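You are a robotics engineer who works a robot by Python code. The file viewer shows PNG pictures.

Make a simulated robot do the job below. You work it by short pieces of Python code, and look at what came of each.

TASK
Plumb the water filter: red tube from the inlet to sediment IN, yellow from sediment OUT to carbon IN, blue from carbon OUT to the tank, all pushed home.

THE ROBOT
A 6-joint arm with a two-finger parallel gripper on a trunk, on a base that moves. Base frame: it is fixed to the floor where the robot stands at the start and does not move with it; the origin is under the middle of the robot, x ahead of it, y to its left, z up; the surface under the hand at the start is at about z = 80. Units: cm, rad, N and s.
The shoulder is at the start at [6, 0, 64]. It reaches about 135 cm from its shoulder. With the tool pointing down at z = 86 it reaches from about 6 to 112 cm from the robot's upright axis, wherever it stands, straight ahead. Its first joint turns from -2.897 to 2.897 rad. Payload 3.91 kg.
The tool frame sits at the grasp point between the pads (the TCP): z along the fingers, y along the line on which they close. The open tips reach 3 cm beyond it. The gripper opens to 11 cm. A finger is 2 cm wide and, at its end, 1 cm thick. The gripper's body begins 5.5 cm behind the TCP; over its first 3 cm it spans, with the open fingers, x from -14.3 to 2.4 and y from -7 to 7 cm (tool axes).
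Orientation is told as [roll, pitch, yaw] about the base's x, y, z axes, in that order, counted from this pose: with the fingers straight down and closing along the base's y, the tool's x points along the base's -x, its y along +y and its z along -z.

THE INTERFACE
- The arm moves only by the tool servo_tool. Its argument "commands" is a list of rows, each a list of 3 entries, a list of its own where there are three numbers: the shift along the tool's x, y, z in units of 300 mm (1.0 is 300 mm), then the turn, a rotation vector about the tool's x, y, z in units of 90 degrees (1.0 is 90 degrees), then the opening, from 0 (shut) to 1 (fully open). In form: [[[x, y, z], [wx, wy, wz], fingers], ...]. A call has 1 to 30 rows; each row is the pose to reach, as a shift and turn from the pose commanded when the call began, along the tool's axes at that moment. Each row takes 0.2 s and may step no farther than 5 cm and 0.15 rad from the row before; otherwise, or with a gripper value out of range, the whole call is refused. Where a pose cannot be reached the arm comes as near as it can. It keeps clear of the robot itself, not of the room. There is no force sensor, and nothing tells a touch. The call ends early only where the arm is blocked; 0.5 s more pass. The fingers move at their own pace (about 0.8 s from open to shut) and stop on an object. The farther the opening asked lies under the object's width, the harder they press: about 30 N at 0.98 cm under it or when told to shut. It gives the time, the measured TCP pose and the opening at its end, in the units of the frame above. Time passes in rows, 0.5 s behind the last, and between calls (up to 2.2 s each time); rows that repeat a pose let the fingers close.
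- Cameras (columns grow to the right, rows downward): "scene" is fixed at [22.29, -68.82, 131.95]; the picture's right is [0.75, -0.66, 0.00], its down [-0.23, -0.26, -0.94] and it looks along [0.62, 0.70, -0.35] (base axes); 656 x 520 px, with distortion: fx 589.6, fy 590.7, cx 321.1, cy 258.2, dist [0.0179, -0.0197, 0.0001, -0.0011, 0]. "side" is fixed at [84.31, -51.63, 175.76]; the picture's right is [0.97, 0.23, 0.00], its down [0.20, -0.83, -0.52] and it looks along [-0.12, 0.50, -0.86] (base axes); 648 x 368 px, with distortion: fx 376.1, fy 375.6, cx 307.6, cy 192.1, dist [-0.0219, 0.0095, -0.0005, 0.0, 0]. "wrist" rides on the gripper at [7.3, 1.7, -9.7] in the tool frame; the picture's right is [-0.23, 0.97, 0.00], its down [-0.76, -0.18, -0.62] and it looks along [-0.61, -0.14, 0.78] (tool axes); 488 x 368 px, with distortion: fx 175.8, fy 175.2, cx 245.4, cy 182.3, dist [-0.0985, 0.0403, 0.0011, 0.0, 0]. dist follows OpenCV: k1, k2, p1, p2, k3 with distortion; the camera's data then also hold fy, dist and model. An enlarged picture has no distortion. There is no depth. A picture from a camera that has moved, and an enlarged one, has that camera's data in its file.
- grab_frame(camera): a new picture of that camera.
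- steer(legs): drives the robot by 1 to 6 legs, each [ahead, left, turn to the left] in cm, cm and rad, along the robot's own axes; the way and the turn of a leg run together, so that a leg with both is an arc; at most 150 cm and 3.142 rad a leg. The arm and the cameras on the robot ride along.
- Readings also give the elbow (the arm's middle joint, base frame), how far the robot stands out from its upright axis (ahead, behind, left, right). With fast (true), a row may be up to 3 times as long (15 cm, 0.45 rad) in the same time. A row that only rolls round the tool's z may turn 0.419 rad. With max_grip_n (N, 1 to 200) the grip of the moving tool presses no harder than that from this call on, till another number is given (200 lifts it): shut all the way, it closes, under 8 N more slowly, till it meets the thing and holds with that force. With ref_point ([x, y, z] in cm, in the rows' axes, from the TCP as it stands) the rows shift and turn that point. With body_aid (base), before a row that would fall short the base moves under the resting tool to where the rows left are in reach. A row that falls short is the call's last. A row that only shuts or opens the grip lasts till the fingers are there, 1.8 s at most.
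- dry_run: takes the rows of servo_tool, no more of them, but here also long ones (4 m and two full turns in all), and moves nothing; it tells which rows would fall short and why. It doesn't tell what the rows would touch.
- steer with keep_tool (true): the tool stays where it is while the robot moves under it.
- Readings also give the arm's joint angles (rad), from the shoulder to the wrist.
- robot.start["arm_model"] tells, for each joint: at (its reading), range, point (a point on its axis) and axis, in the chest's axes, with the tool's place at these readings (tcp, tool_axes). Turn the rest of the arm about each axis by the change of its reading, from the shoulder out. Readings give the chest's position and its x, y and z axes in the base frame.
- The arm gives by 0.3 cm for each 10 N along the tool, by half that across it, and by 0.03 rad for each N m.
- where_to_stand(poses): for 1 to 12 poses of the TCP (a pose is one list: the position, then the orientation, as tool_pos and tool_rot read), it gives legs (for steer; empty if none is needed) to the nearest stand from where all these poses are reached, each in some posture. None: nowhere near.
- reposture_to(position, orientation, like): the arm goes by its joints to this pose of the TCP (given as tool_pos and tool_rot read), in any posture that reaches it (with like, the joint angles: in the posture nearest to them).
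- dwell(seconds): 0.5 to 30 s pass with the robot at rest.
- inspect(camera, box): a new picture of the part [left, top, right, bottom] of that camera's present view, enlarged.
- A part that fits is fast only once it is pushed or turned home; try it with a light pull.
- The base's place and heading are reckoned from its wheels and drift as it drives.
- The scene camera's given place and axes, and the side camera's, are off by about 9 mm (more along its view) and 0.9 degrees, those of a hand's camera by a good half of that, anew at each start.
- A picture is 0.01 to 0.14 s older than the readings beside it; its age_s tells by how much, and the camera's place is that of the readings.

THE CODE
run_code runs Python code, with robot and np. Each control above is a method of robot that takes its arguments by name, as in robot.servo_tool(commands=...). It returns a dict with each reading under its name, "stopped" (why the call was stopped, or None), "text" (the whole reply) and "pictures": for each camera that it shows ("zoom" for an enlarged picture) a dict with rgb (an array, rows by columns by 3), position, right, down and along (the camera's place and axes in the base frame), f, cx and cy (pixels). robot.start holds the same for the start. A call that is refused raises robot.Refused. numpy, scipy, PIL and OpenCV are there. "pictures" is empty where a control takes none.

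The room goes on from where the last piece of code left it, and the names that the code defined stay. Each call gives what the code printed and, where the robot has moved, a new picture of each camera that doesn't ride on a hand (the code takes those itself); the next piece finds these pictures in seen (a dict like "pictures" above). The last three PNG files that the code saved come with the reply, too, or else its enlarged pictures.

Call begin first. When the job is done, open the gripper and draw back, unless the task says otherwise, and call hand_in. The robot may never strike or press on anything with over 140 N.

Request:
begin()

```text
The code runs in /workdir/runs/start0.
t: 0.0
tool_pos: [56.6, -18.18, 119.18]
tool_rot: [0.0, 0.003, 0.0]
width: 10.98
joint angles: [0.346, -0.061, 0.0, 1.408, 0.0, 1.792, -0.346]
elbow: [6.79, -0.32, 123.5]
robot x, y, heading: [0.42, -0.16, -0.001]
stands out: [71.0, 30.5, 30.5, 30.5]
chest position: [6.14, 0.0, 63.89]
chest axes: [[1.0, 0.0, -0.0025], [0.0, 1.0, 0.0006], [0.0025, -0.0006, 1.0]]
at 0 s; pictures: scene, side
```

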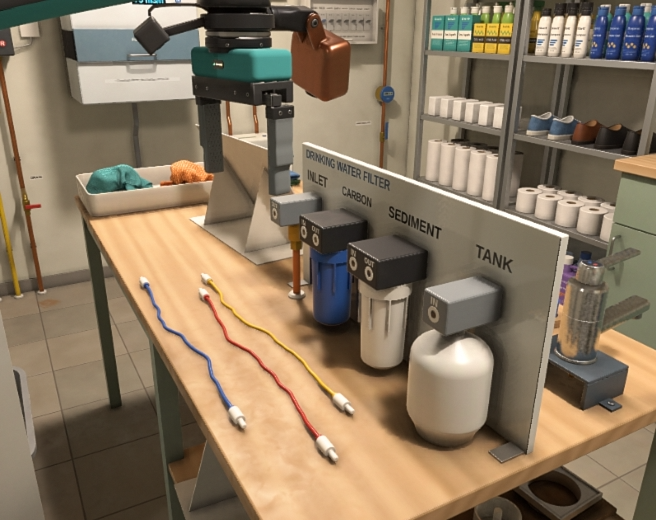

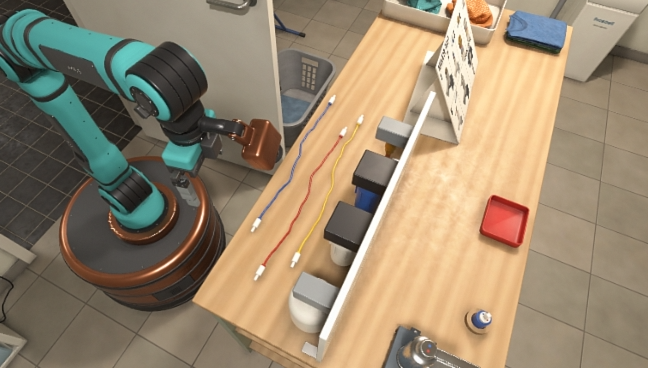

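```python
from PIL import Image
print({k:v for k,v in robot.start.items() if k not in ('pictures',)})
for k,p in robot.start['pictures'].items():
    print(k,{a:b for a,b in p.items() if a!='rgb'})
r=robot.grab_frame(camera='wrist')
p=r['pictures']['wrist'];print({a:b for a,b in p.items() if a!='rgb'})
Image.fromarray(p['rgb']).resize((976,736),Image.LANCZOS).save('w.png')
r=robot.inspect(camera='scene',box=[250,130,530,350]); Image.fromarray(r['pictures']['zoom']['rgb']).save('z1.png')
print({a:b for a,b in r['pictures']['zoom'].items() if a!='rgb'}, r['pictures']['zoom']['rgb'].shape)
r=robot.inspect(camera='scene',box=[120,260,380,480]); Image.fromarray(r['pictures']['zoom']['rgb']).save('z2.png')
```

```text
{'stopped': None, 'text': 't: 0.0\ntool_pos: [56.6, -18.18, 119.18]\ntool_rot: [0.0, 0.003, 0.0]\nwidth: 10.98\njoint angles: [0.346, -0.061, 0.0, 1.408, 0.0, 1.792, -0.346]\nelbow: [6.79, -0.32, 123.5]\nrobot x, y, heading: [0.42, -0.16, -0.001]\nstands out: [71.0, 30.5, 30.5, 30.5]\nchest position: [6.14, 0.0, 63.89]\nchest axes: [[1.0, 0.0, -0.0025], [0.0, 1.0, 0.0006], [0.0025, -0.0006, 1.0]]', 't': 0.0, 'tool_pos': [56.6, -18.18, 119.18], 'tool_rot': [0.0, 0.003, 0.0], 'width': 10.98, 'joint angles': [0.346, -0.061, 0.0, 1.408, 0.0, 1.792, -0.346], 'elbow': [6.79, -0.32, 123.5], 'robot x, y, heading': [0.42, -0.16, -0.001], 'stands out': [71.0, 30.5, 30.5, 30.5], 'chest position': [6.14, 0.0, 63.89], 'chest axes': [[1.0, 0.0, -0.0025], [0.0, 1.0, 0.0006], [0.0025, -0.0006, 1.0]], 'arm_model': {'at': [0.34558, -0.06056, 0.0, 1.409, 0.00052, 1.79176, -0.3454], 'range': [[-2.86234, 2.86234], [-1.46608, 2.05949], [0.0, 0.0], [0.03491, 2.56563], [-2.86234, 2.86234], [-2.00713, 2.00713], [-3.00197, 3.00197]], 'point': [[-0.13, 0.03, -14.93], [-0.16, 0.04, 0.07],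 [-1.22, 0.41, 17.82], [0.65, -0.28, 59.52], [15.74, -5.71, 67.93], [49.87, -18.0, 76.23], [49.9, -18.0, 69.23]], 'axis': [[0.0025, -0.0006, -1.0], [0.3387, 0.9409, 0.0003], [0.0, 0.0, 0.0], [0.3387, 0.9409, 0.0003], [0.9172, -0.3302, 0.2231], [0.3386, 0.9409, 0.0009], [0.0041, -0.0005, -1.0]], 'slides': [False, False, False, False, False, False, False], 'tcp': [49.95, -18.01, 55.73], 'tool_axes': [[-1.0, 0.0001, -0.0041], [0.0001, 1.0, -0.0005], [0.0041, -0.0005, -1.0]]}}
scene {'position': array([ 22.29, -68.82, 131.95]), 'right': array([ 0.7486, -0.663 ,  0.    ]), 'down': array([-0.2339, -0.2642, -0.9357]), 'along': array([ 0.6203,  0.7005, -0.3529]), 'f': 589.6, 'cx': 321.1, 'cy': 258.2, 'fy': 590.7, 'dist': array([ 0.0179, -0.0197,  0.0001, -0.0011,  0.    ]), 'model': 'radial', 'age_s': 0.096}
wrist {'position': array([ 49.32, -16.38, 129.  ]), 'right': array([0.2271, 0.9738, 0.0017]), 'down': array([ 0.7619, -0.1787,  0.6225]), 'along': array([ 0.6066, -0.1401, -0.7826]), 'f': 175.8, 'cx': 245.4, 'cy': 182.3, 'fy': 175.2, 'dist': array([-0.0985,  0.0403,  0.0011,  0.    ,  0.    ]), 'model': 'radial', 'age_s': 0.098}
side {'position': array([ 84.31, -51.63, 175.76]), 'right': array([0.9735, 0.2288, 0.    ]), 'down': array([ 0.1958, -0.833 , -0.5174]), 'along': array([-0.1184,  0.5037, -0.8557]), 'f': 376.1, 'cx': 307.6, 'cy': 192.1, 'fy': 375.6, 'dist': array([-0.0219,  0.0095, -0.0005,  0.    ,  0.    ]), 'model': 'radial', 'age_s': 0.121}
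{'position': array([ 49.32, -16.38, 129.  ]), 'right': array([0.2271, 0.9738, 0.0017]), 'down': array([ 0.7619, -0.1787,  0.6225]), 'along': array([ 0.6066, -0.1401, -0.7826]), 'f': 175.8, 'cx': 245.4, 'cy': 182.3, 'fy': 175.2, 'dist': array([-0.0985,  0.0403,  0.0011,  0.    ,  0.    ]), 'model': 'radial', 'age_s': 0.098}
{'position': array([ 22.29, -68.82, 131.95]), 'right': array([ 0.7486, -0.663 ,  0.    ]), 'down': array([-0.2339, -0.2642, -0.9357]), 'along': array([ 0.6203,  0.7005, -0.3529]), 'f': 1382.5, 'cx': 166.5, 'cy': 302.9, 'age_s': 0.096} (521, 656, 3)
at 0 s; pictures: w.png, z1.png, z2.png
```

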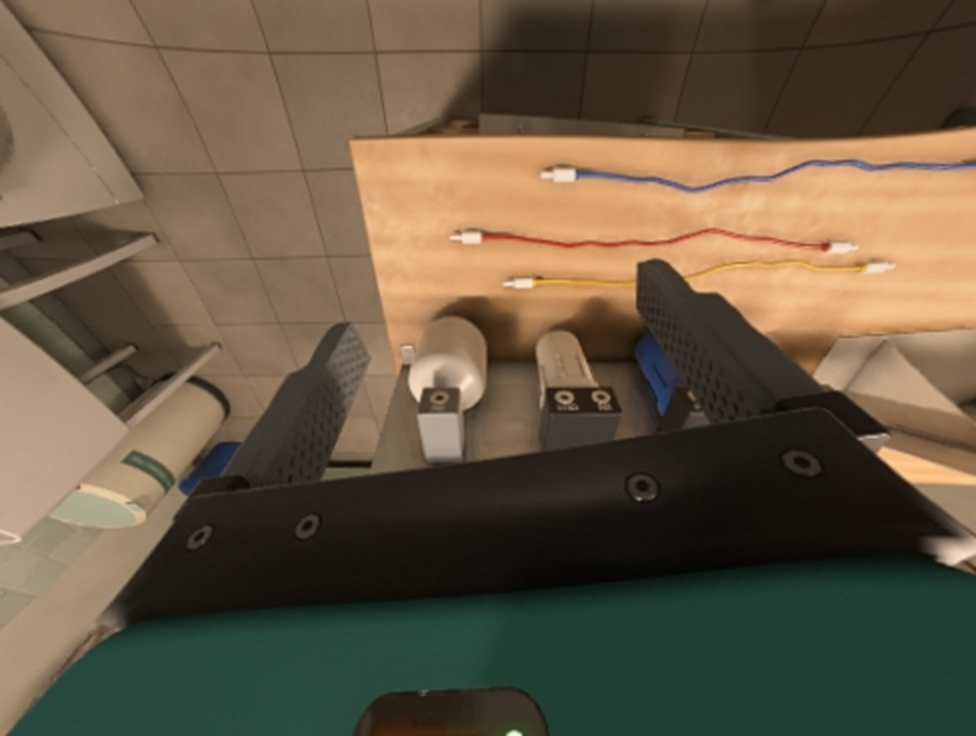

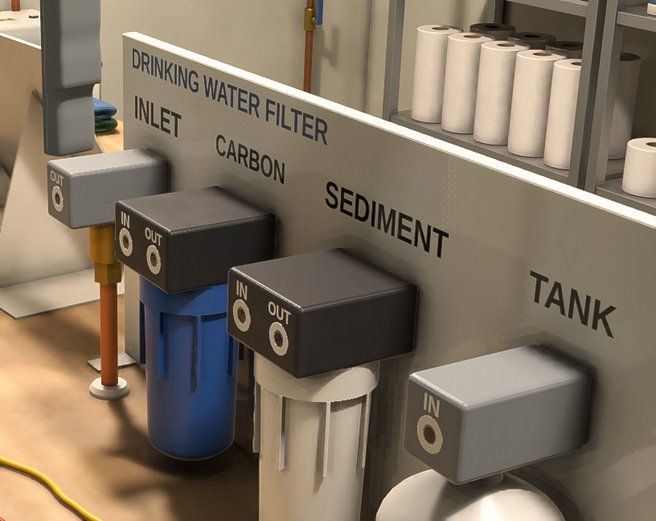

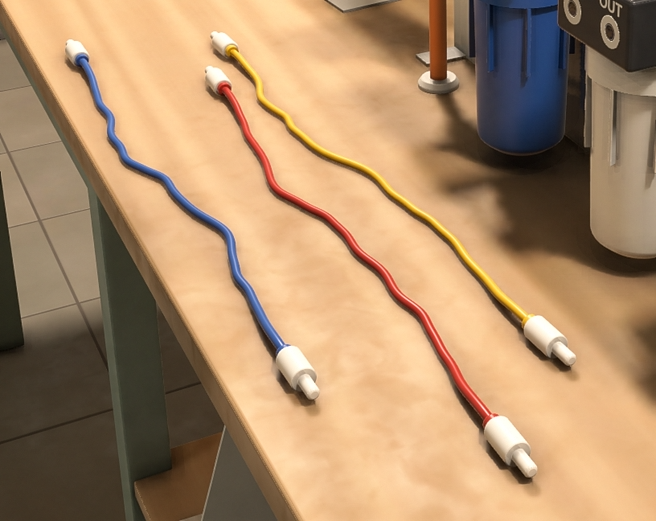

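```python
import cv2
from scipy.spatial.transform import Rotation as Rot
from scipy.optimize import least_squares
np.set_printoptions(precision=3,suppress=True,linewidth=160)
def Kof(p): return np.array([[p['f'],0,p['cx']],[0,p.get('fy',p['f']),p['cy']],[0,0,1.]])
def Dof(p): return np.array(p.get('dist',np.zeros(5)),float)
def Rof(p):
    R=np.array([p['right'],p['down'],p['along']],float); u,s,v=np.linalg.svd(R); return u@v
def ray(p,uv):
    n=cv2.undistortPointsIter(np.array([[uv]],float),Kof(p),Dof(p),None,None,(3,100,1e-9))[0,0]
    d=Rof(p).T@np.array([n[0],n[1],1]); return np.array(p['position'],float),d/np.linalg.norm(d)
def proj(p,X):
    X=np.atleast_2d(np.array(X,float)); c=(X-p['position'])@Rof(p).T
    return cv2.projectPoints(c,np.zeros(3),np.zeros(3),Kof(p),Dof(p))[0][:,0]
def onz(p,uv,z):
    o,d=ray(p,uv); return o+d*(z-o[2])/d[2]
def tri(obs):
    A=np.zeros((3,3));b=np.zeros(3);rs=[ray(p,uv) for p,uv in obs]
    for o,d in rs:
        M=np.eye(3)-np.outer(d,d);A+=M;b+=M@o
    X=np.linalg.solve(A,b)
    return X,np.array([np.linalg.norm(np.cross(X-o,d)) for o,d in rs])
S0=robot.start['pictures']['scene'];D0=robot.start['pictures']['side'];W0=robot.start['pictures']['wrist']
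pts={'blueR':((237,416),(256,225),(282,87)),'redR':((326,448),(260,272),(235,118)),'yelR':((342,402),(295,259),(262,141.5)),
'redL':((204,294),(343,132),(421,123)),'yelL':((206,278),(360,120),(438,133))}
for k,(a,b,c) in pts.items():
    print(k,tri([(S0,a),(D0,b),(W0,c)]))
print('blueL',tri([(S0,(144,282)),(D0,(332,100))]))
for k,a,c in [('tank',(433,314),(219.5,199)),('sedOUT',(369,273),(282,199)),('sedIN',(353,263),(300.5,199))]:
    print(k,tri([(S0,a),(W0,c)]))
print('board top R',tri([(S0,(565,236)),(D0,(323,338))]),'L',tri([(S0,(304,144)),(D0,(432,92))]))
r=robot.inspect(camera='scene',box=[110,0,370,205]); Image.fromarray(r['pictures']['zoom']['rgb']).save('z1.png')
r=robot.inspect(camera='side',box=[120,70,330,230]); Image.fromarray(r['pictures']['zoom']['rgb']).save('z2.png')
r=robot.inspect(camera='side',box=[230,80,470,368]); Image.fromarray(r['pictures']['zoom']['rgb']).save('z3.png')
```

```text
blueR (array([59.328, -9.494, 81.988]), array([0.496, 0.713, 0.594]))
redR (array([ 64.334, -22.473,  81.753]), array([0.42 , 0.533, 0.591]))
yelR (array([ 72.521, -16.811,  82.065]), array([0.463, 0.53 , 0.455]))
redL (array([76.742, 28.373, 82.438]), array([0.687, 0.652, 0.812]))
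yelL (array([81.171, 34.545, 82.594]), array([0.888, 0.73 , 0.906]))
blueL (array([70.706, 41.139, 83.045]), array([0.691, 0.691]))
tank (array([ 75.9  , -28.772,  99.665]), array([0.307, 0.307]))
sedOUT (array([ 79.103, -14.613,  99.899]), array([0.377, 0.377]))
sedIN (array([ 80.037, -10.383,  99.978]), array([0.373, 0.373]))
board top R (array([ 84.174, -40.07 , 110.996]), array([0.028, 0.028])) L (array([ 97.701,  20.776, 111.585]), array([0.52, 0.52]))
at 0 s; pictures: z1.png, z2.png, z3.png
```

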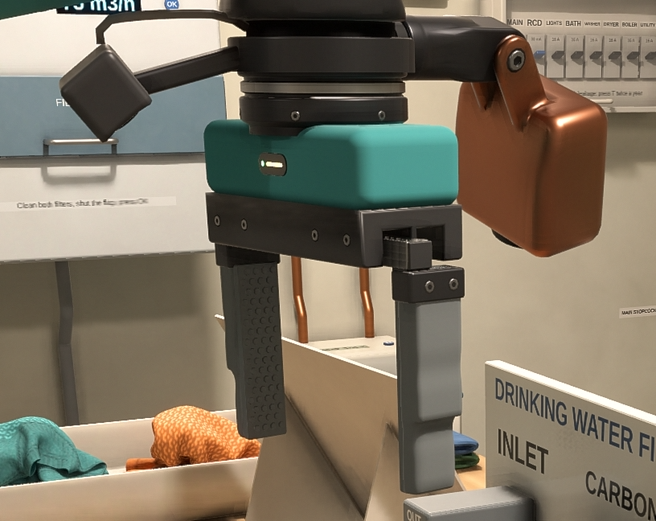

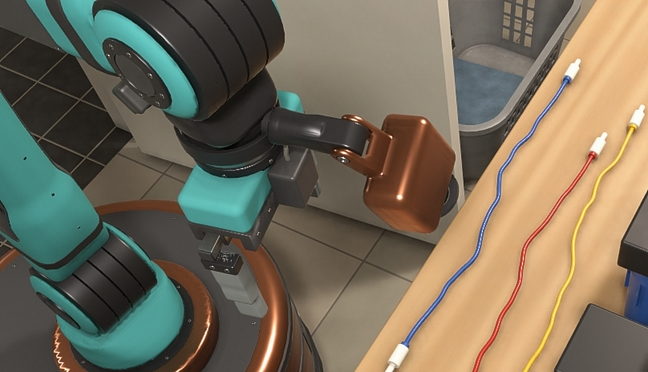

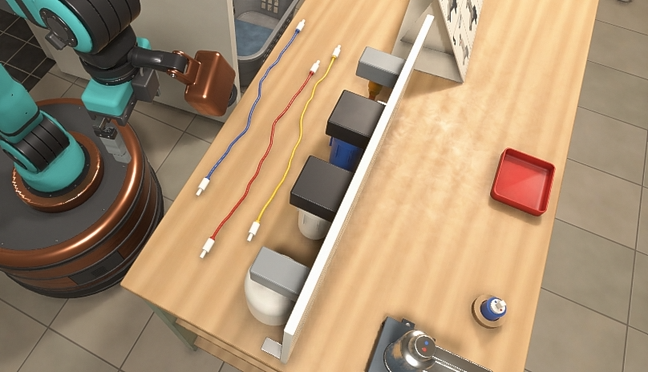

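```python
R0=np.diag([-1.,1,-1])
PSI=-0.219
def NT(n,t,z): return np.array([n*np.cos(PSI)-t*np.sin(PSI),n*np.sin(PSI)+t*np.cos(PSI),z])
def toNT(X): X=np.array(X,float); return np.array([X[0]*np.cos(PSI)+X[1]*np.sin(PSI),-X[0]*np.sin(PSI)+X[1]*np.cos(PSI),X[2]])
def RT(psi,th,roll=0): return Rot.from_euler('z',psi).as_matrix()@Rot.from_euler('x',roll).as_matrix()@Rot.from_euler('y',-th).as_matrix()@R0
def Rread(rpy): return Rot.from_euler('xyz',rpy).as_matrix()@R0
def rpy(R): return Rot.from_matrix(R@R0).as_euler('xyz')
ST={'p':np.array(robot.start['tool_pos']),'R':Rread(robot.start['tool_rot']),'g':1.0}
ST['cp']=ST['p'].copy();ST['cR']=ST['R'].copy()
def upd(r):
    ST['p']=np.array(r['tool_pos'],float);ST['R']=Rread(r['tool_rot']);ST['r']=r
def mkrows(way,step=4.0,astep=0.12):
    # way: list of (p,R,g); rows relative to the commanded pose
    p0,Rc=ST['cp'],ST['cR'];out=[];pp,RR=p0,Rc
    for p,R,g in way:
        rv=Rot.from_matrix(RR.T@R).as_rotvec()
        k=int(max(1,np.ceil(np.linalg.norm(p-pp)/step),np.ceil(np.linalg.norm(rv)/astep)))
        for i in range(1,k+1):
            out.append((pp+(p-pp)*i/k,RR@Rot.from_rotvec(rv*i/k).as_matrix(),g))
        pp,RR=p,R
    return out
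def enc(rows):
    p0,Rc=ST['cp'],ST['cR']
    return [[(Rc.T@(p-p0)/30).tolist(),(Rot.from_matrix(Rc.T@R).as_rotvec()/(np.pi/2)).tolist(),float(g)] for p,R,g in rows]
def run(rows,quiet=False,**kw):
    while rows:
        ch,rows=rows[:30],rows[30:]
        r=robot.servo_tool(commands=enc(ch),**kw);upd(r)
        ST['cp'],ST['cR'],ST['g']=ch[-1]
        if r['stopped']:
            print('STOPPED',r['text']);ST['cp'],ST['cR']=ST['p'].copy(),ST['R'].copy();raise RuntimeError('stopped')
    if not quiet: print('t',r['t'],'NT',toNT(ST['p']),'rpy',r['tool_rot'],'w',r['width'],'err',ST['p']-ST['cp'],Rot.from_matrix(ST['R']@ST['cR'].T).as_rotvec(),'q',r['joint angles'])
    return r
def go(p=None,R=None,g=None,step=4.0,astep=0.12,hold=0,**kw):
    p=ST['cp'] if p is None else np.array(p,float);R=ST['cR'] if R is None else R;g=ST['g'] if g is None else g
    rows=mkrows([(p,R,g)],step,astep);rows+=[rows[-1]]*hold
    return run(rows,**kw)
def dry(way):
    return robot.dry_run(commands=enc(way))['text']
def grab(cam):
    p=robot.grab_frame(camera=cam)['pictures'][cam];p['tp']=ST['p'].copy();p['tR']=ST['R'].copy();p['cam']=cam;return p
def zoom(cam,box):
    p=robot.inspect(camera=cam,box=[int(b) for b in box])['pictures']['zoom'];p['tp']=ST['p'].copy();p['tR']=ST['R'].copy();p['cam']=cam;return p
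def save(p,name,s=1):
    im=Image.fromarray(p['rgb'] if isinstance(p,dict) else p)
    if s!=1: im=im.resize((int(im.width*s),int(im.height*s)),Image.BICUBIC)
    im.save(name)
tg=(NT(66,6,112),RT(PSI,np.radians(35)),1.0)
print(dry([tg]))
r=go(*tg)
print(r.keys(), r['pictures'].keys())
W1=grab('wrist');save(W1,'w.png',2)
print(ST['R'].T@(W1['position']-ST['p']), Rof(W1)@ST['R'])
```

```text
every row is in reach
t 2.6 NT [ 65.826   5.922 112.14 ] rpy [-0.003, -0.613, -0.217] w 10.98 err [-0.187 -0.038  0.14 ] [-0.003 -0.002  0.   ] q [0.122, -0.185, 0.0, 1.73, -0.068, 0.986, 0.115]
dict_keys(['stopped', 'text', 't', 'tool_pos', 'tool_rot', 'width', 'joint angles', 'elbow', "joints allow a turn about the tool's z of", 'robot x, y, heading', 'stands out', 'chest position', 'chest axes', 'pictures']) dict_keys([])
[ 7.215  1.73  -9.787] [[-0.228  0.974  0.   ]
 [-0.763 -0.178 -0.622]
 [-0.605 -0.142  0.783]]
at 3 s; pictures: scene, side, w.png
```

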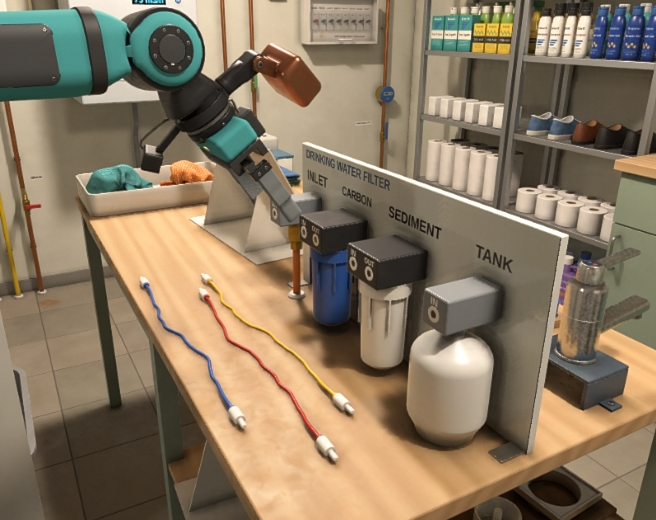

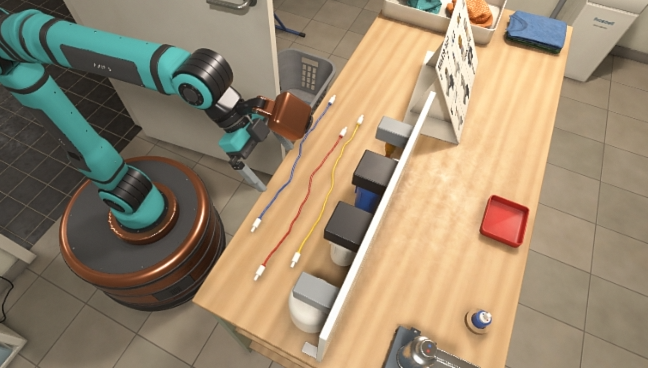

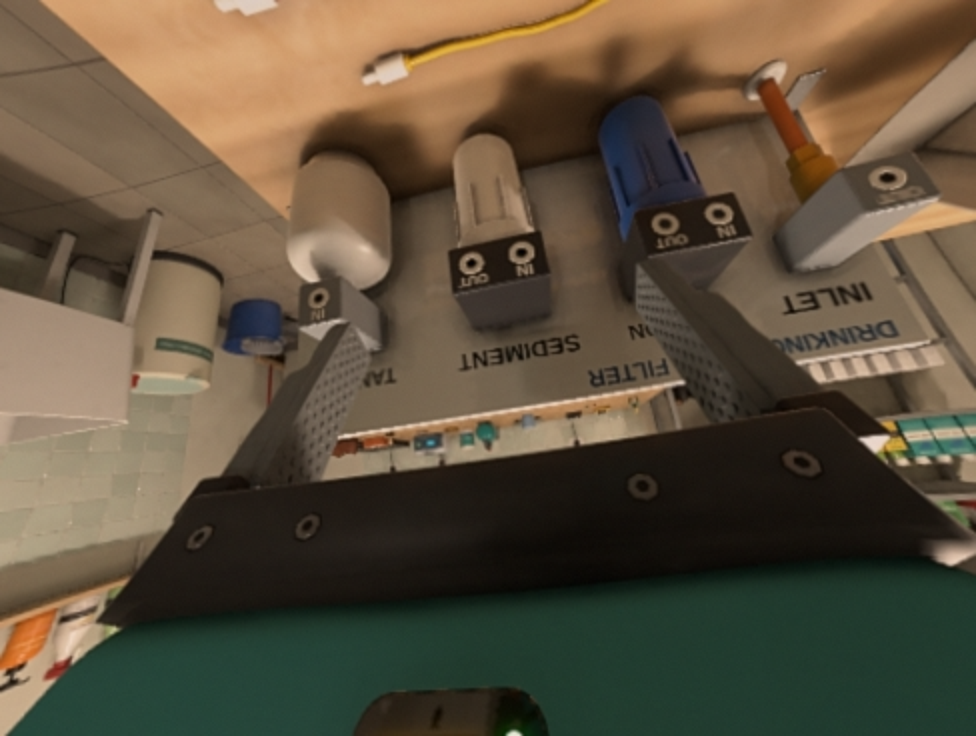

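```python
def zat(cam,uv,w):
    W,H={'wrist':(488,368),'scene':(656,520),'side':(648,368)}[cam]
    h=w*H/W
    l=np.clip(uv[0]-w/2,0,W-w);t=np.clip(uv[1]-h/2,0,H-h)
    return zoom(cam,[round(l),round(t),round(l+w),round(t+h)])
z=zat('wrist',(248,132),80);save(z,'z1.png',2);print(z['rgb'].shape,z['f'],z['cx'],z['cy'])
z=zat('scene',(365,265),108);save(z,'z2.png');print(z['rgb'].shape,z['f'],z['cx'],z['cy'])
z=zat('scene',(326,448),108);save(z,'z3.png');print(z['rgb'].shape,z['f'],z['cx'],z['cy'])
print(ST['r']['text'])
```

```text
(372, 488, 3) 1045.5 227.8 493.0
(521, 656, 3) 3578.4 61.5 219.2
(521, 656, 3) 3586.4 297.7 -889.5
t: 2.6
tool_pos: [65.54, -8.52, 112.14]
tool_rot: [-0.003, -0.613, -0.217]
width: 10.98
joint angles: [0.122, -0.185, 0.0, 1.73, -0.068, 0.986, 0.115]
elbow: [-0.18, 0.93, 123.16]
joints allow a turn about the tool's z of: [2.793, -3.142]
robot x, y, heading: [0.42, -0.16, -0.001]
stands out: [74.5, 30.5, 30.5, 30.5]
chest position: [6.12, 0.03, 63.89]
chest axes: [[1.0, 0.0, -0.0021], [0.0, 1.0, 0.0002], [0.0021, -0.0002, 1.0]]
at 3 s; pictures: z1.png, z2.png, z3.png
```

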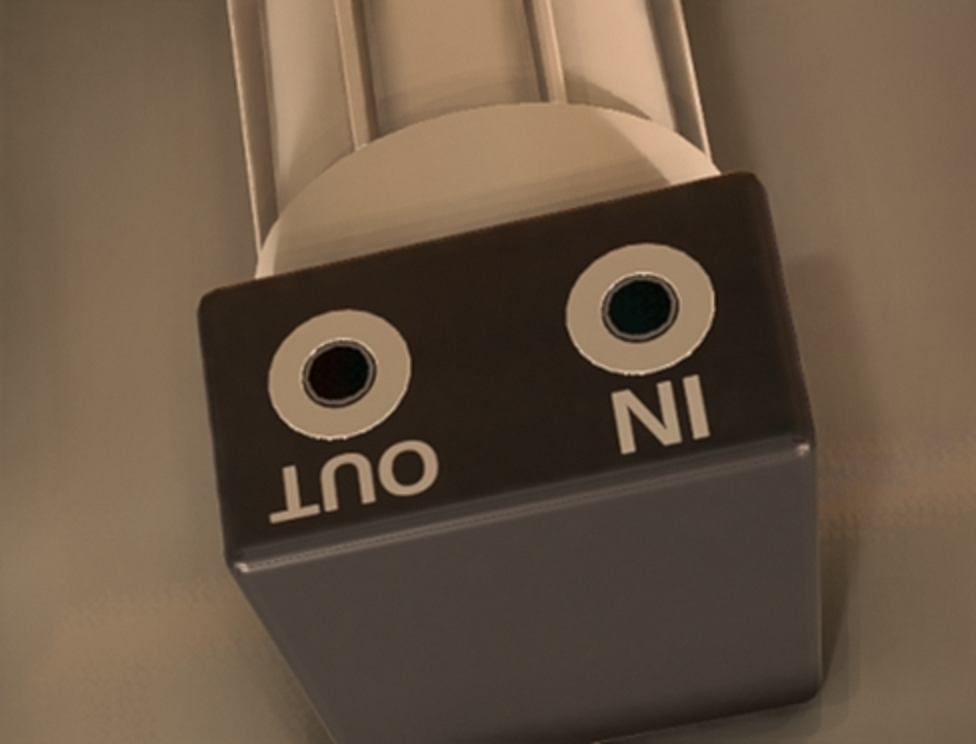

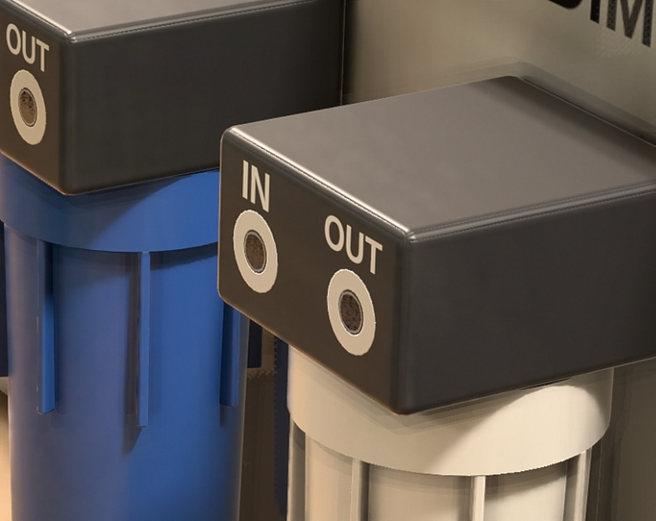

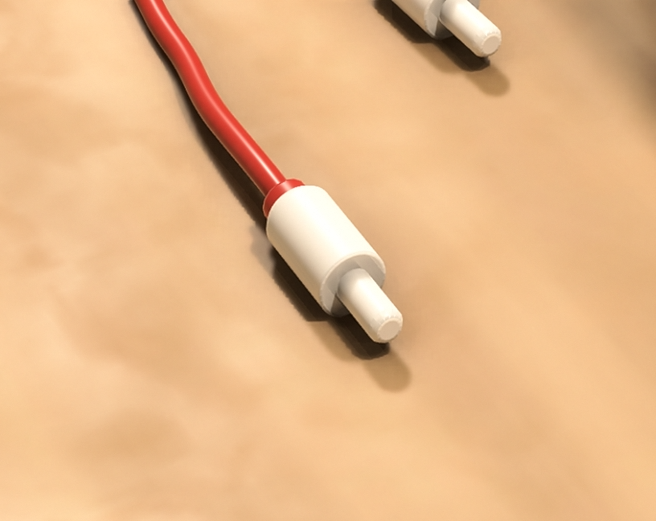

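```python
PORT={'tank':np.array([75.9,-28.77,99.7]),'sO':np.array([79.1,-14.6,99.9]),'sI':np.array([80.04,-10.38,100.])}
for k,uv in [('cO',(332.5,112)),('cI',(359.5,107)),('in',(444,89))]:
    o,d=ray(W1,uv);nv=NT(1,0,0);PORT[k]=o+d*(80.3-nv@o)/(nv@d)
for k in PORT: print(k,toNT(PORT[k]))
def rings(z):
    g=cv2.cvtColor(z['rgb'],cv2.COLOR_RGB2GRAY);g=cv2.resize(g,None,fx=3,fy=3,interpolation=cv2.INTER_CUBIC);g=cv2.GaussianBlur(g,(0,0),1.5)
    out=[]
    for th in range(50,190,8):
        cs,h=cv2.findContours((g>th).astype(np.uint8),cv2.RETR_CCOMP,cv2.CHAIN_APPROX_NONE)
        for i,c in enumerate(cs):
            if h[0][i][3]!=-1 or h[0][i][2]==-1 or len(c)<150: continue
            e=cv2.fitEllipse(c);A=np.pi*e[1][0]*e[1][1]/4
            a=np.radians(e[2]);q=(c[:,0]-e[0])@np.array([[np.cos(a),-np.sin(a)],[np.sin(a),np.cos(a)]])/(np.array(e[1])/2)
            res=np.std(np.linalg.norm(q,axis=1))
            if res<0.015: out.append([(e[0][0]+.5)/3-.5,(e[0][1]+.5)/3-.5,e[1][0]/3,e[1][1]/3,res])
    cl=[]
    for o in out:
        for c in cl:
            if np.hypot(c[0][0]-o[0],c[0][1]-o[1])<4: c.append(o);break
        else: cl.append([o])
    res=[]
    for c in cl:
        c=np.array(c);c=c[c[:,3]>0.85*c[:,3].max()];res.append(np.median(c,axis=0))
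    return res
OBS=[]
def lookports(cam,full,keys=None,w=None):
    got=[]
    W,H={'wrist':(488,368),'scene':(656,520)}[cam]
    for k in keys or PORT:
        X=PORT[k]
        if (X-full['position'])@full['along']<3: continue
        uv=proj(full,X)[0]
        if not(15<uv[0]<W-15 and 15<uv[1]<H-15): continue
        z=zat(cam,uv,w or (80 if cam=='wrist' else 108))
        pu=proj(z,X)[0];rs=rings(z);dist=np.linalg.norm(X-z['position'])
        if not rs: continue
        r_=min(rs,key=lambda r:np.hypot(*(r[:2]-pu)))
        e=np.hypot(*(r_[:2]-pu))/z['f']*((X-z['position'])@z['along'])
        dia=r_[3]/z['f']*((X-z['position'])@z['along'])
        if e<1.9 and dia>1.5:
            zz={a:b for a,b in z.items() if a!='rgb'}
            OBS.append((k,zz,r_[:2],r_));got.append((k,round(e,2),round(dia,2)))
    return got
print(lookports('wrist',W1))
print(lookports('scene',S0))
for (n,t,z,dps,th,ro) in [(68,-6,108,0,35,0),(70,12,106,0.3,30,0),(68,22,108,-0.3,40,0.0),(70,32,106,0,30,0)]:
    go(NT(n,t,z),RT(PSI+dps,np.radians(th),ro),hold=1);W=grab('wrist')
    print(ST['R'].T@(W['position']-ST['p']),lookports('wrist',W))
save(W,'w.png',2)
```

```text
tank [ 80.338 -11.593  99.7  ]
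sO [80.383  2.933 99.9  ]
sI [ 80.383   7.257 100.   ]
cO [80.3   19.731 98.634]
cI [80.3   24.104 98.695]
in [80.3   36.192 98.796]
[('tank', np.float64(1.16), np.float64(2.12)), ('sI', np.float64(1.39), np.float64(2.11)), ('cO', np.float64(0.02), np.float64(2.25)), ('cI', np.float64(0.02), np.float64(2.33)), ('in', np.float64(0.04), np.float64(2.55))]
[('tank', np.float64(0.28), np.float64(2.09)), ('sO', np.float64(0.32), np.float64(2.07)), ('sI', np.float64(0.33), np.float64(2.07)), ('cO', np.float64(1.65), np.float64(2.08)), ('cI', np.float64(1.66), np.float64(2.09)), ('in', np.float64(1.79), np.float64(2.1))]
t 4.0 NT [ 67.82   -5.938 108.18 ] rpy [0.002, -0.611, -0.217] w 10.98 err [-0.162  0.1    0.18 ] [ 0.002 -0.     0.003] q [0.365, -0.152, 0.0, 1.77, 0.108, 0.916, -0.188]
[ 7.129  1.579 -9.874] [('tank', np.float64(1.0), np.float64(2.08)), ('sI', np.float64(1.24), np.float64(2.25)), ('cO', np.float64(0.22), np.float64(2.53)), ('cI', np.float64(0.3), np.float64(2.62))]
t 5.5 NT [ 69.8    11.909 106.26 ] rpy [0.0, -0.524, 0.08] w 10.98 err [-0.215 -0.046  0.26 ] [ 0.    -0.    -0.001] q [0.08, -0.087, 0.0, 1.728, 0.096, 0.983, -0.192]
[ 7.363  1.822 -9.683] [('tank', np.float64(1.17), np.float64(2.64)), ('sI', np.float64(1.41), np.float64(2.13)), ('cO', np.float64(0.05), np.float64(2.11)), ('cI', np.float64(0.07), np.float64(2.14)), ('in', np.float64(0.12), np.float64(2.25))]
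t 7.3 NT [ 67.869  22.011 108.24 ] rpy [0.008, -0.703, -0.526] w 10.98 err [-0.125  0.039  0.24 ] [ 0.003 -0.007 -0.002] q [-0.244, -0.082, 0.0, 1.724, -0.552, 1.018, 0.948]
[ 7.443  1.59  -9.821] [('tank', np.float64(1.43), np.float64(2.11)), ('sI', np.float64(1.77), np.float64(2.11)), ('cO', np.float64(0.42), np.float64(2.18)), ('cI', np.float64(0.48), np.float64(2.27)), ('in', np.float64(0.74), np.float64(2.81))]
t 8.6 NT [ 69.84   31.936 106.21 ] rpy [0.001, -0.527, -0.218] w 10.98 err [-0.17  -0.028  0.21 ] [ 0.    -0.004  0.002] q [-0.302, 0.031, 0.0, 1.602, -0.29, 1.056, 0.604]
[ 7.348  1.849 -9.747] [('tank', np.float64(1.28), np.float64(2.45)), ('sI', np.float64(1.68), np.float64(2.24)), ('cI', np.float64(0.37), np.float64(2.1)), ('in', np.float64(0.58), np.float64(2.15))]
at 9 s; pictures: scene, side, w.png
```

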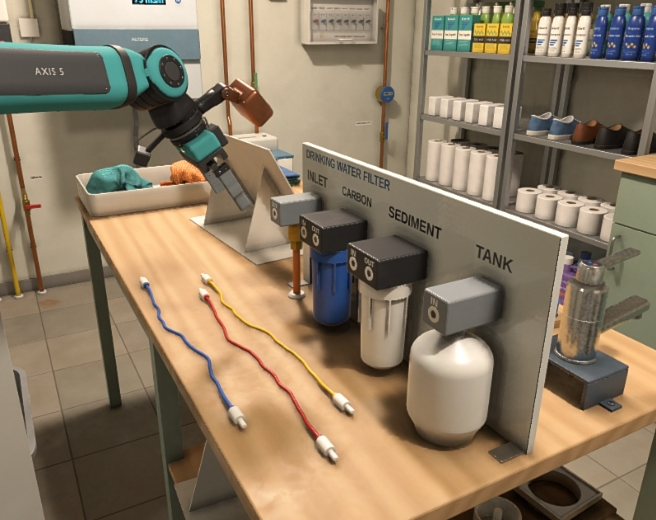

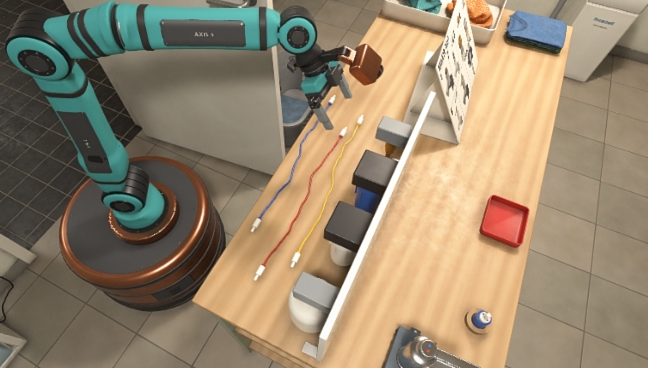

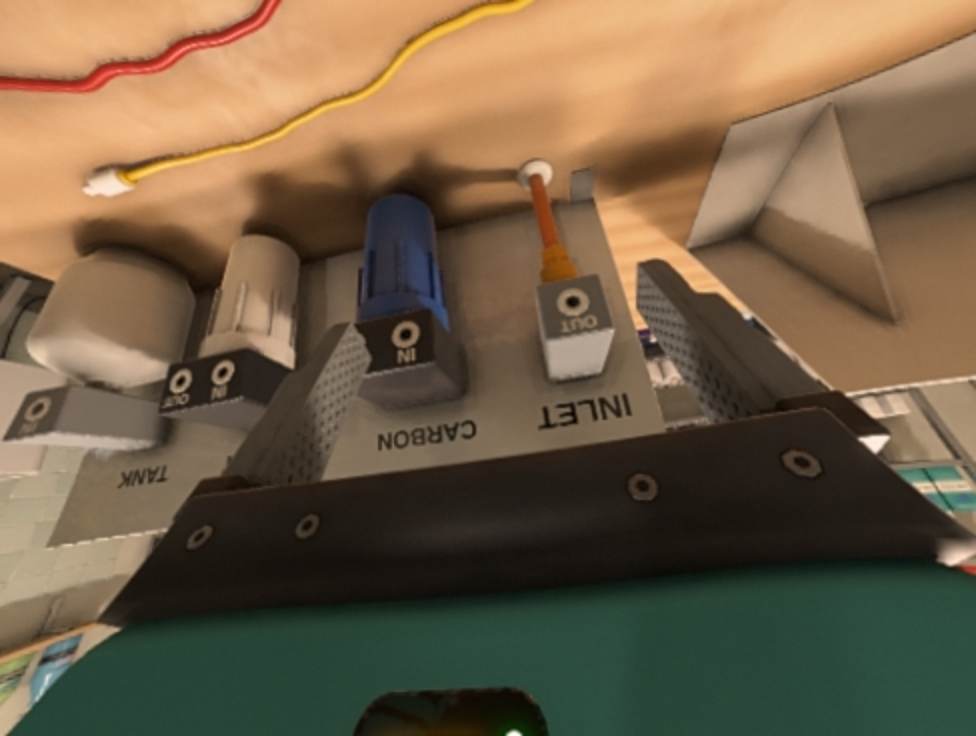

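```python
for k in ['tank','sO','sI']: PORT[k]=PORT[k]+np.array([0,0,-1.1])
for (n,t,z,dps,th,ro) in [(66,36,104,-0.5,25,0.2),(62,20,116,0,20,-0.3),(64,10,102,0.5,45,0.0),(72,4,103,0,30,0.0),(70,-8,105,0.4,30,0.25),(60,8,122,0,5,0)]:
    go(NT(n,t,z),RT(PSI+dps,np.radians(th),ro),hold=1,quiet=True);W=grab('wrist')
    print(ST['R'].T@(W['position']-ST['p']),[g[0] for g in lookports('wrist',W)])
keys=list(PORT)
def corr(p,x):
    q=dict(p);R=Rof(p);q['position']=np.array(p['position'])+R.T@x[:3];R2=Rot.from_rotvec(x[3:6]).as_matrix()@R
    q['right'],q['down'],q['along']=R2;return q
CT=np.array([7.3,1.7,-9.75]);CR=Rof(W1)@W1['tR']
def viatool(p):
    q=dict(p);q['position']=p['tp']+p['tR']@CT;q['right'],q['down'],q['along']=CR@p['tR'].T;return q
def fit(mode):
    def f(x):
        res=[]
        for k,z,uv,_ in OBS:
            X=x[12+3*keys.index(k):15+3*keys.index(k)]
            c=corr(viatool(z) if mode else z,x[:6]) if z['cam']=='wrist' else corr(z,x[6:12])
            o,d=ray(c,uv);res+=list(np.cross(X-o,d)*(1 if z['cam']=='wrist' else 2))
        res+=list(x[:3]/0.5*0.05)+list(x[3:6]/0.009*0.05)+list(x[6:9]/0.9*0.05)+list(x[9:12]/0.016*0.05)
        return np.array(res)
    s=least_squares(f,np.r_[np.zeros(12),np.concatenate([PORT[k] for k in keys])])
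    print('mode',mode,'rms',np.sqrt(np.mean(s.fun[:-12]**2)),'w',s.x[:6],'s',s.x[6:12])
    for i,k in enumerate(keys):print(k,toNT(s.x[12+3*i:15+3*i]))
    return s
s0=fit(0);s1=fit(1)
```

```text
[ 7.487  1.777 -9.591] ['cO', 'cI', 'in']
[ 7.495  1.844 -9.877] ['tank', 'sO', 'sI', 'cO', 'cI']
[ 7.314  1.806 -9.741] ['tank', 'cO', 'cI']
[ 7.352  1.715 -9.876] ['sO', 'sI', 'cO', 'cI']
[ 7.158  1.758 -9.73 ] ['sO', 'sI', 'cI', 'in']
[ 7.425  1.647 -9.673] ['tank', 'sO', 'sI', 'cO', 'in']
mode 0 rms 0.05361980379004996 w [-0.206 -0.029  0.638 -0.    -0.01   0.004] s [ 0.138  0.181 -1.155  0.015  0.003  0.009]
tank [ 81.028 -11.667  98.235]
sO [81.009  3.308 98.267]
sI [81.006  7.732 98.256]
cO [81.006 19.908 98.227]
cI [81.014 24.355 98.233]
in [80.994 36.704 98.227]
mode 1 rms 0.04075198625782235 w [-0.008  0.048  0.862 -0.001 -0.006 -0.002] s [ 0.163  0.434 -0.357  0.012  0.002  0.002]
tank [ 81.026 -11.463  98.157]
sO [81.094  3.419 98.253]
sI [81.104  7.81  98.259]
cO [81.14  19.9   98.324]
cI [81.153 24.298 98.342]
in [81.169 36.565 98.412]
at 21 s; pictures: scene, side, 103_zoom.png, 104_zoom.png, 105_zoom.png
```

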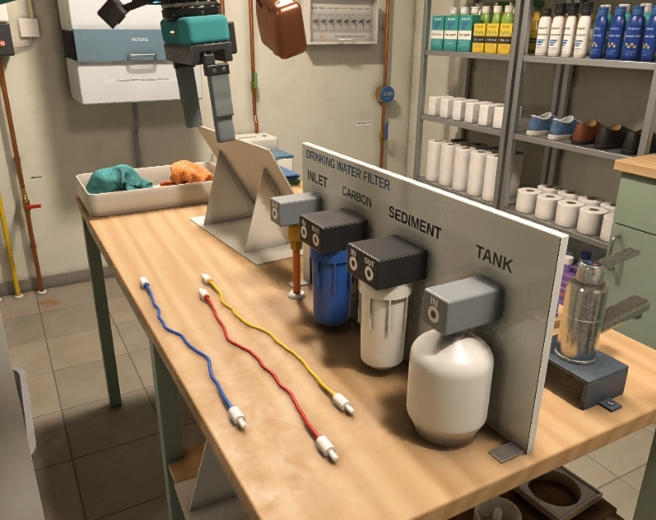

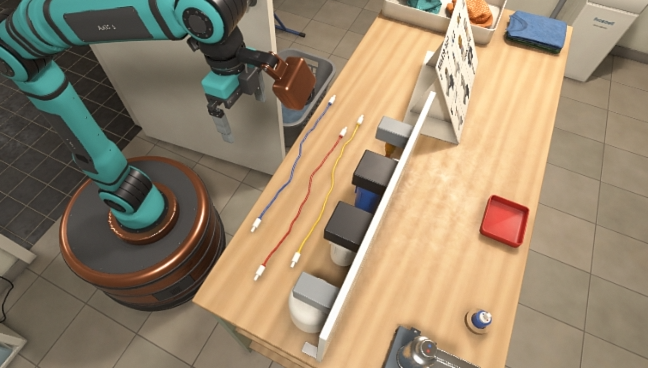

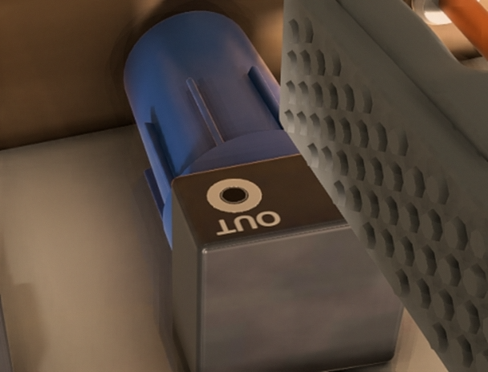

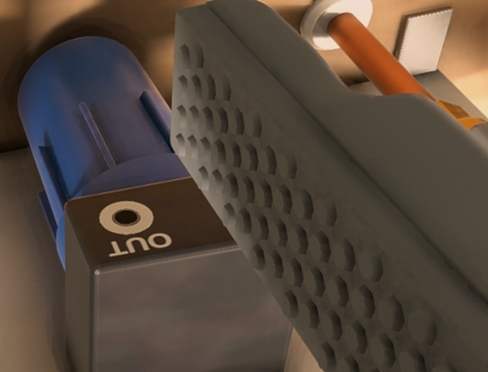

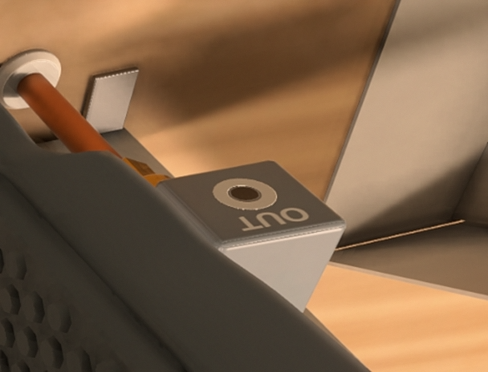

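```python
XW=s1.x[:6].copy();XS=s1.x[6:12].copy();XD=np.zeros(6)
for i,k in enumerate(keys):PORT[k]=s1.x[12+3*i:15+3*i].copy()
def cal(p):
    return corr(viatool(p),XW) if p['cam']=='wrist' else corr(p,XS if p['cam']=='scene' else XD)
S0['cam']='scene';D0['cam']='side'
def mark(z,pts,s=2,col=(0,255,0),img=None,lines=False):
    im=cv2.resize(z['rgb'],None,fx=s,fy=s,interpolation=cv2.INTER_CUBIC) if img is None else img
    uv=(proj(cal(z),pts)+.5)*s-.5
    if lines: cv2.polylines(im,[np.round(uv*16).astype(np.int32)],False,col,1,cv2.LINE_AA,4)
    else:
        for u in uv: cv2.drawMarker(im,(int(round(u[0])),int(round(u[1]))),col,cv2.MARKER_CROSS,12,1)
    return im
def T2W(P,z=None):
    p,R=(ST['p'],ST['R']) if z is None else (z['tp'],z['tR'])
    return p+np.array(P,float)@R.T
go(g=0.3,hold=3)
W=grab('wrist');w=ST['r']['width']/2
tips=[[x,y,3] for x in(-1,1) for y in (-w-1,-w,w,w+1)]
z=zat('wrist',proj(cal(W),T2W([0,0,2]))[0],120);save(mark(z,T2W(tips)),'z1.png')
z=zat('scene',proj(cal(S0),T2W([0,0,1]))[0],108);save(mark(z,T2W(tips),s=1),'z2.png')
print(ST['R'].T@(cal(W)['position']-ST['p']))
z=zat('side',proj(cal(D0),T2W([0,0,1]))[0],108);save(mark(z,T2W(tips),s=1),'z3.png')
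```

```text
t 22.3 NT [ 59.812   8.18  122.25 ] rpy [-0.001, -0.085, -0.222] w 3.32 err [-0.145  0.216  0.25 ] [-0.     0.002 -0.003] q [0.089, -0.063, 0.0, 1.358, -0.014, 1.759, 0.131]
[ 6.743  1.562 -9.105]
at 22 s; pictures: scene, side, z1.png, z2.png, z3.png
```

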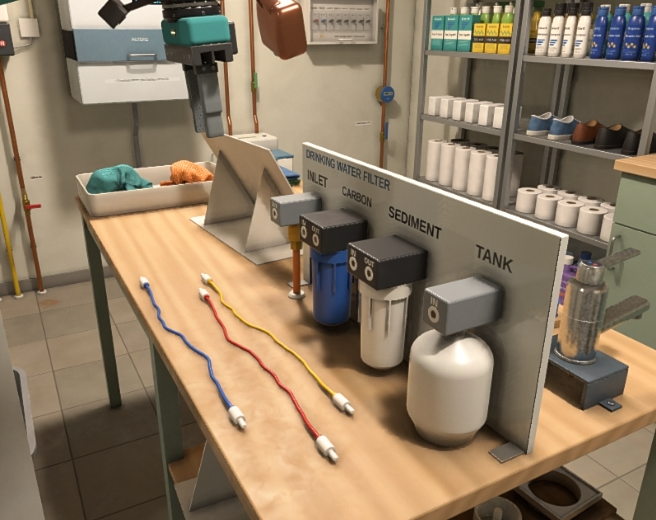

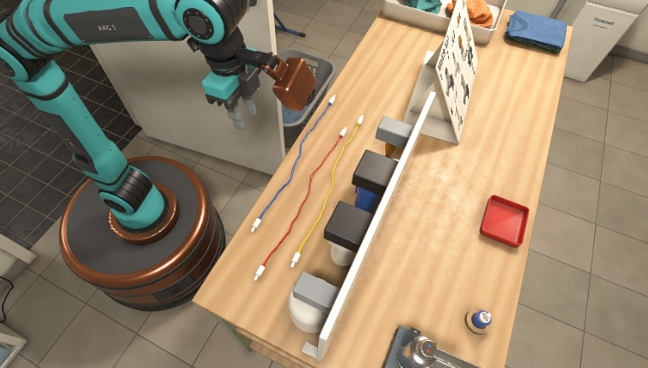

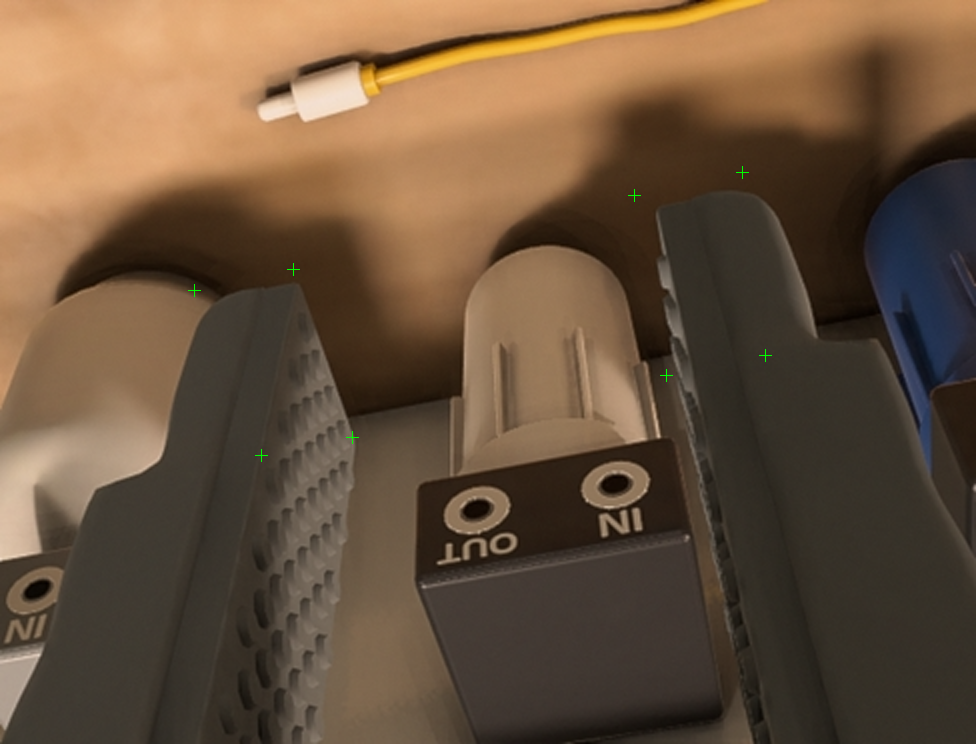

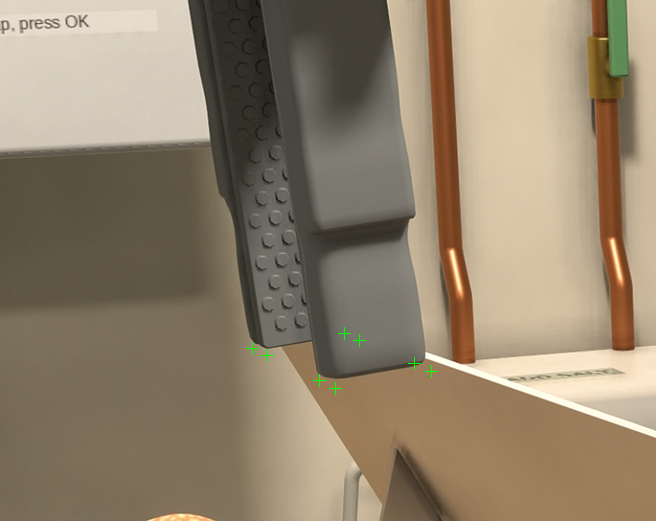

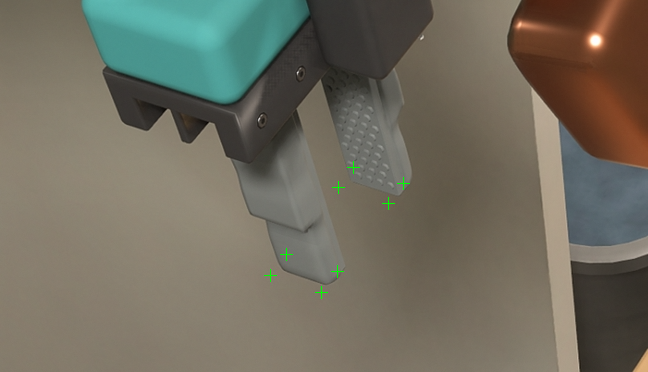

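```python
for uv in [(190,219),(258,264),(93,216),(77,182),(297,295)]: print(uv,toNT(onz(cal(S0),uv,80)))
for k,uv in {'blueR':(237,416),'redR':(326,448),'yelR':(342,402),'redL':(204,294),'yelL':(206,278),'blueL':(144,282)}.items(): print(k,toNT(onz(cal(S0),uv,81)))
tg=(NT(68.5,44,96),RT(PSI+np.pi/2,np.radians(30)),0.4)
print(dry([(NT(66,40,112),RT(PSI+np.pi/2,np.radians(30)),0.4),tg]))
go(NT(66,40,112),tg[1],0.4);go(*tg,hold=1)
W=grab('wrist');save(W,'w.png',2)
```

```text
(190, 219) [82.172 98.399 80.   ]
(258, 264) [85.649 56.796 80.   ]
(93, 216) [ 58.169 114.739  80.   ]
(77, 182) [ 60.017 160.066  80.   ]
(297, 295) [85.947 37.008 80.   ]
blueR [59.648  3.276 81.   ]
redR [67.272 -8.614 81.   ]
yelR [74.222 -0.971 81.   ]
redL [68.577 44.631 81.   ]
yelL [71.598 52.38  81.   ]
blueL [59.33  56.647 81.   ]
every row is in reach
t 26.5 NT [ 65.883  40.05  112.26 ] rpy [-0.004, -0.526, 1.357] w 4.4 err [-0.104  0.074  0.26 ] [ 0.002 -0.004  0.003] q [-0.225, 0.117, 0.0, 1.391, 0.476, 1.401, -1.157]
t 28.4 NT [68.31  44.196 96.19 ] rpy [-0.003, -0.525, 1.357] w 4.4 err [-0.143  0.233  0.19 ] [ 0.001 -0.003  0.004] q [-0.262, 0.185, 0.0, 1.599, 0.51, 1.143, -1.258]
at 28 s; pictures: scene, side, w.png
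```

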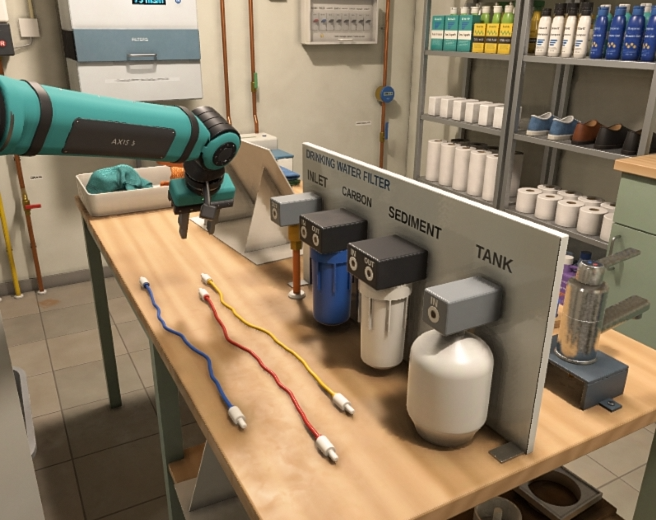

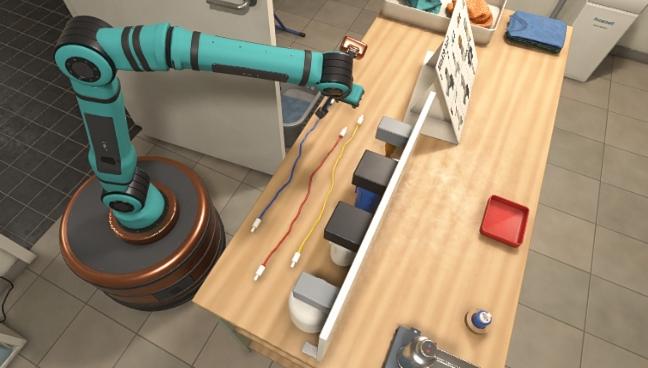

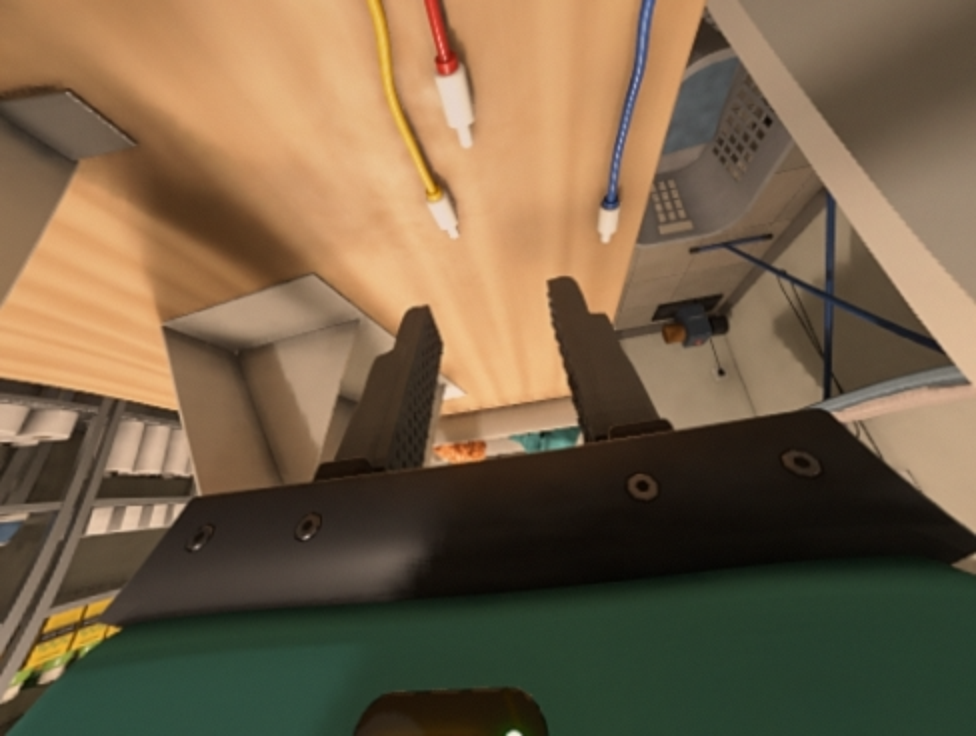

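```python
for uv in [(285,172),(160,130)]: print('door foot',onz(cal(D0),uv,1),toNT(onz(cal(D0),uv,1)))
print('door edge',toNT(tri([(cal(D0),(273,20)),(cal(W),(420,75))])[0]))
X=NT(68.6,44.6,81)
ZW=zat('wrist',proj(cal(W),X)[0],80);ZS=zat('scene',proj(cal(S0),X)[0],108);ZD=zat('side',proj(cal(D0),X)[0],108)
save(ZW,'z1.png',2);save(ZS,'z2.png',1);save(ZD,'z3.png',1)
```

```text
door foot [44.764 61.185  1.   ] [30.403 69.449  1.   ]
door foot [-36.956  73.604   1.   ] [-52.064  63.817   1.   ]
door edge [31.974 67.383 83.212]
at 28 s; pictures: z1.png, z2.png, z3.png
```

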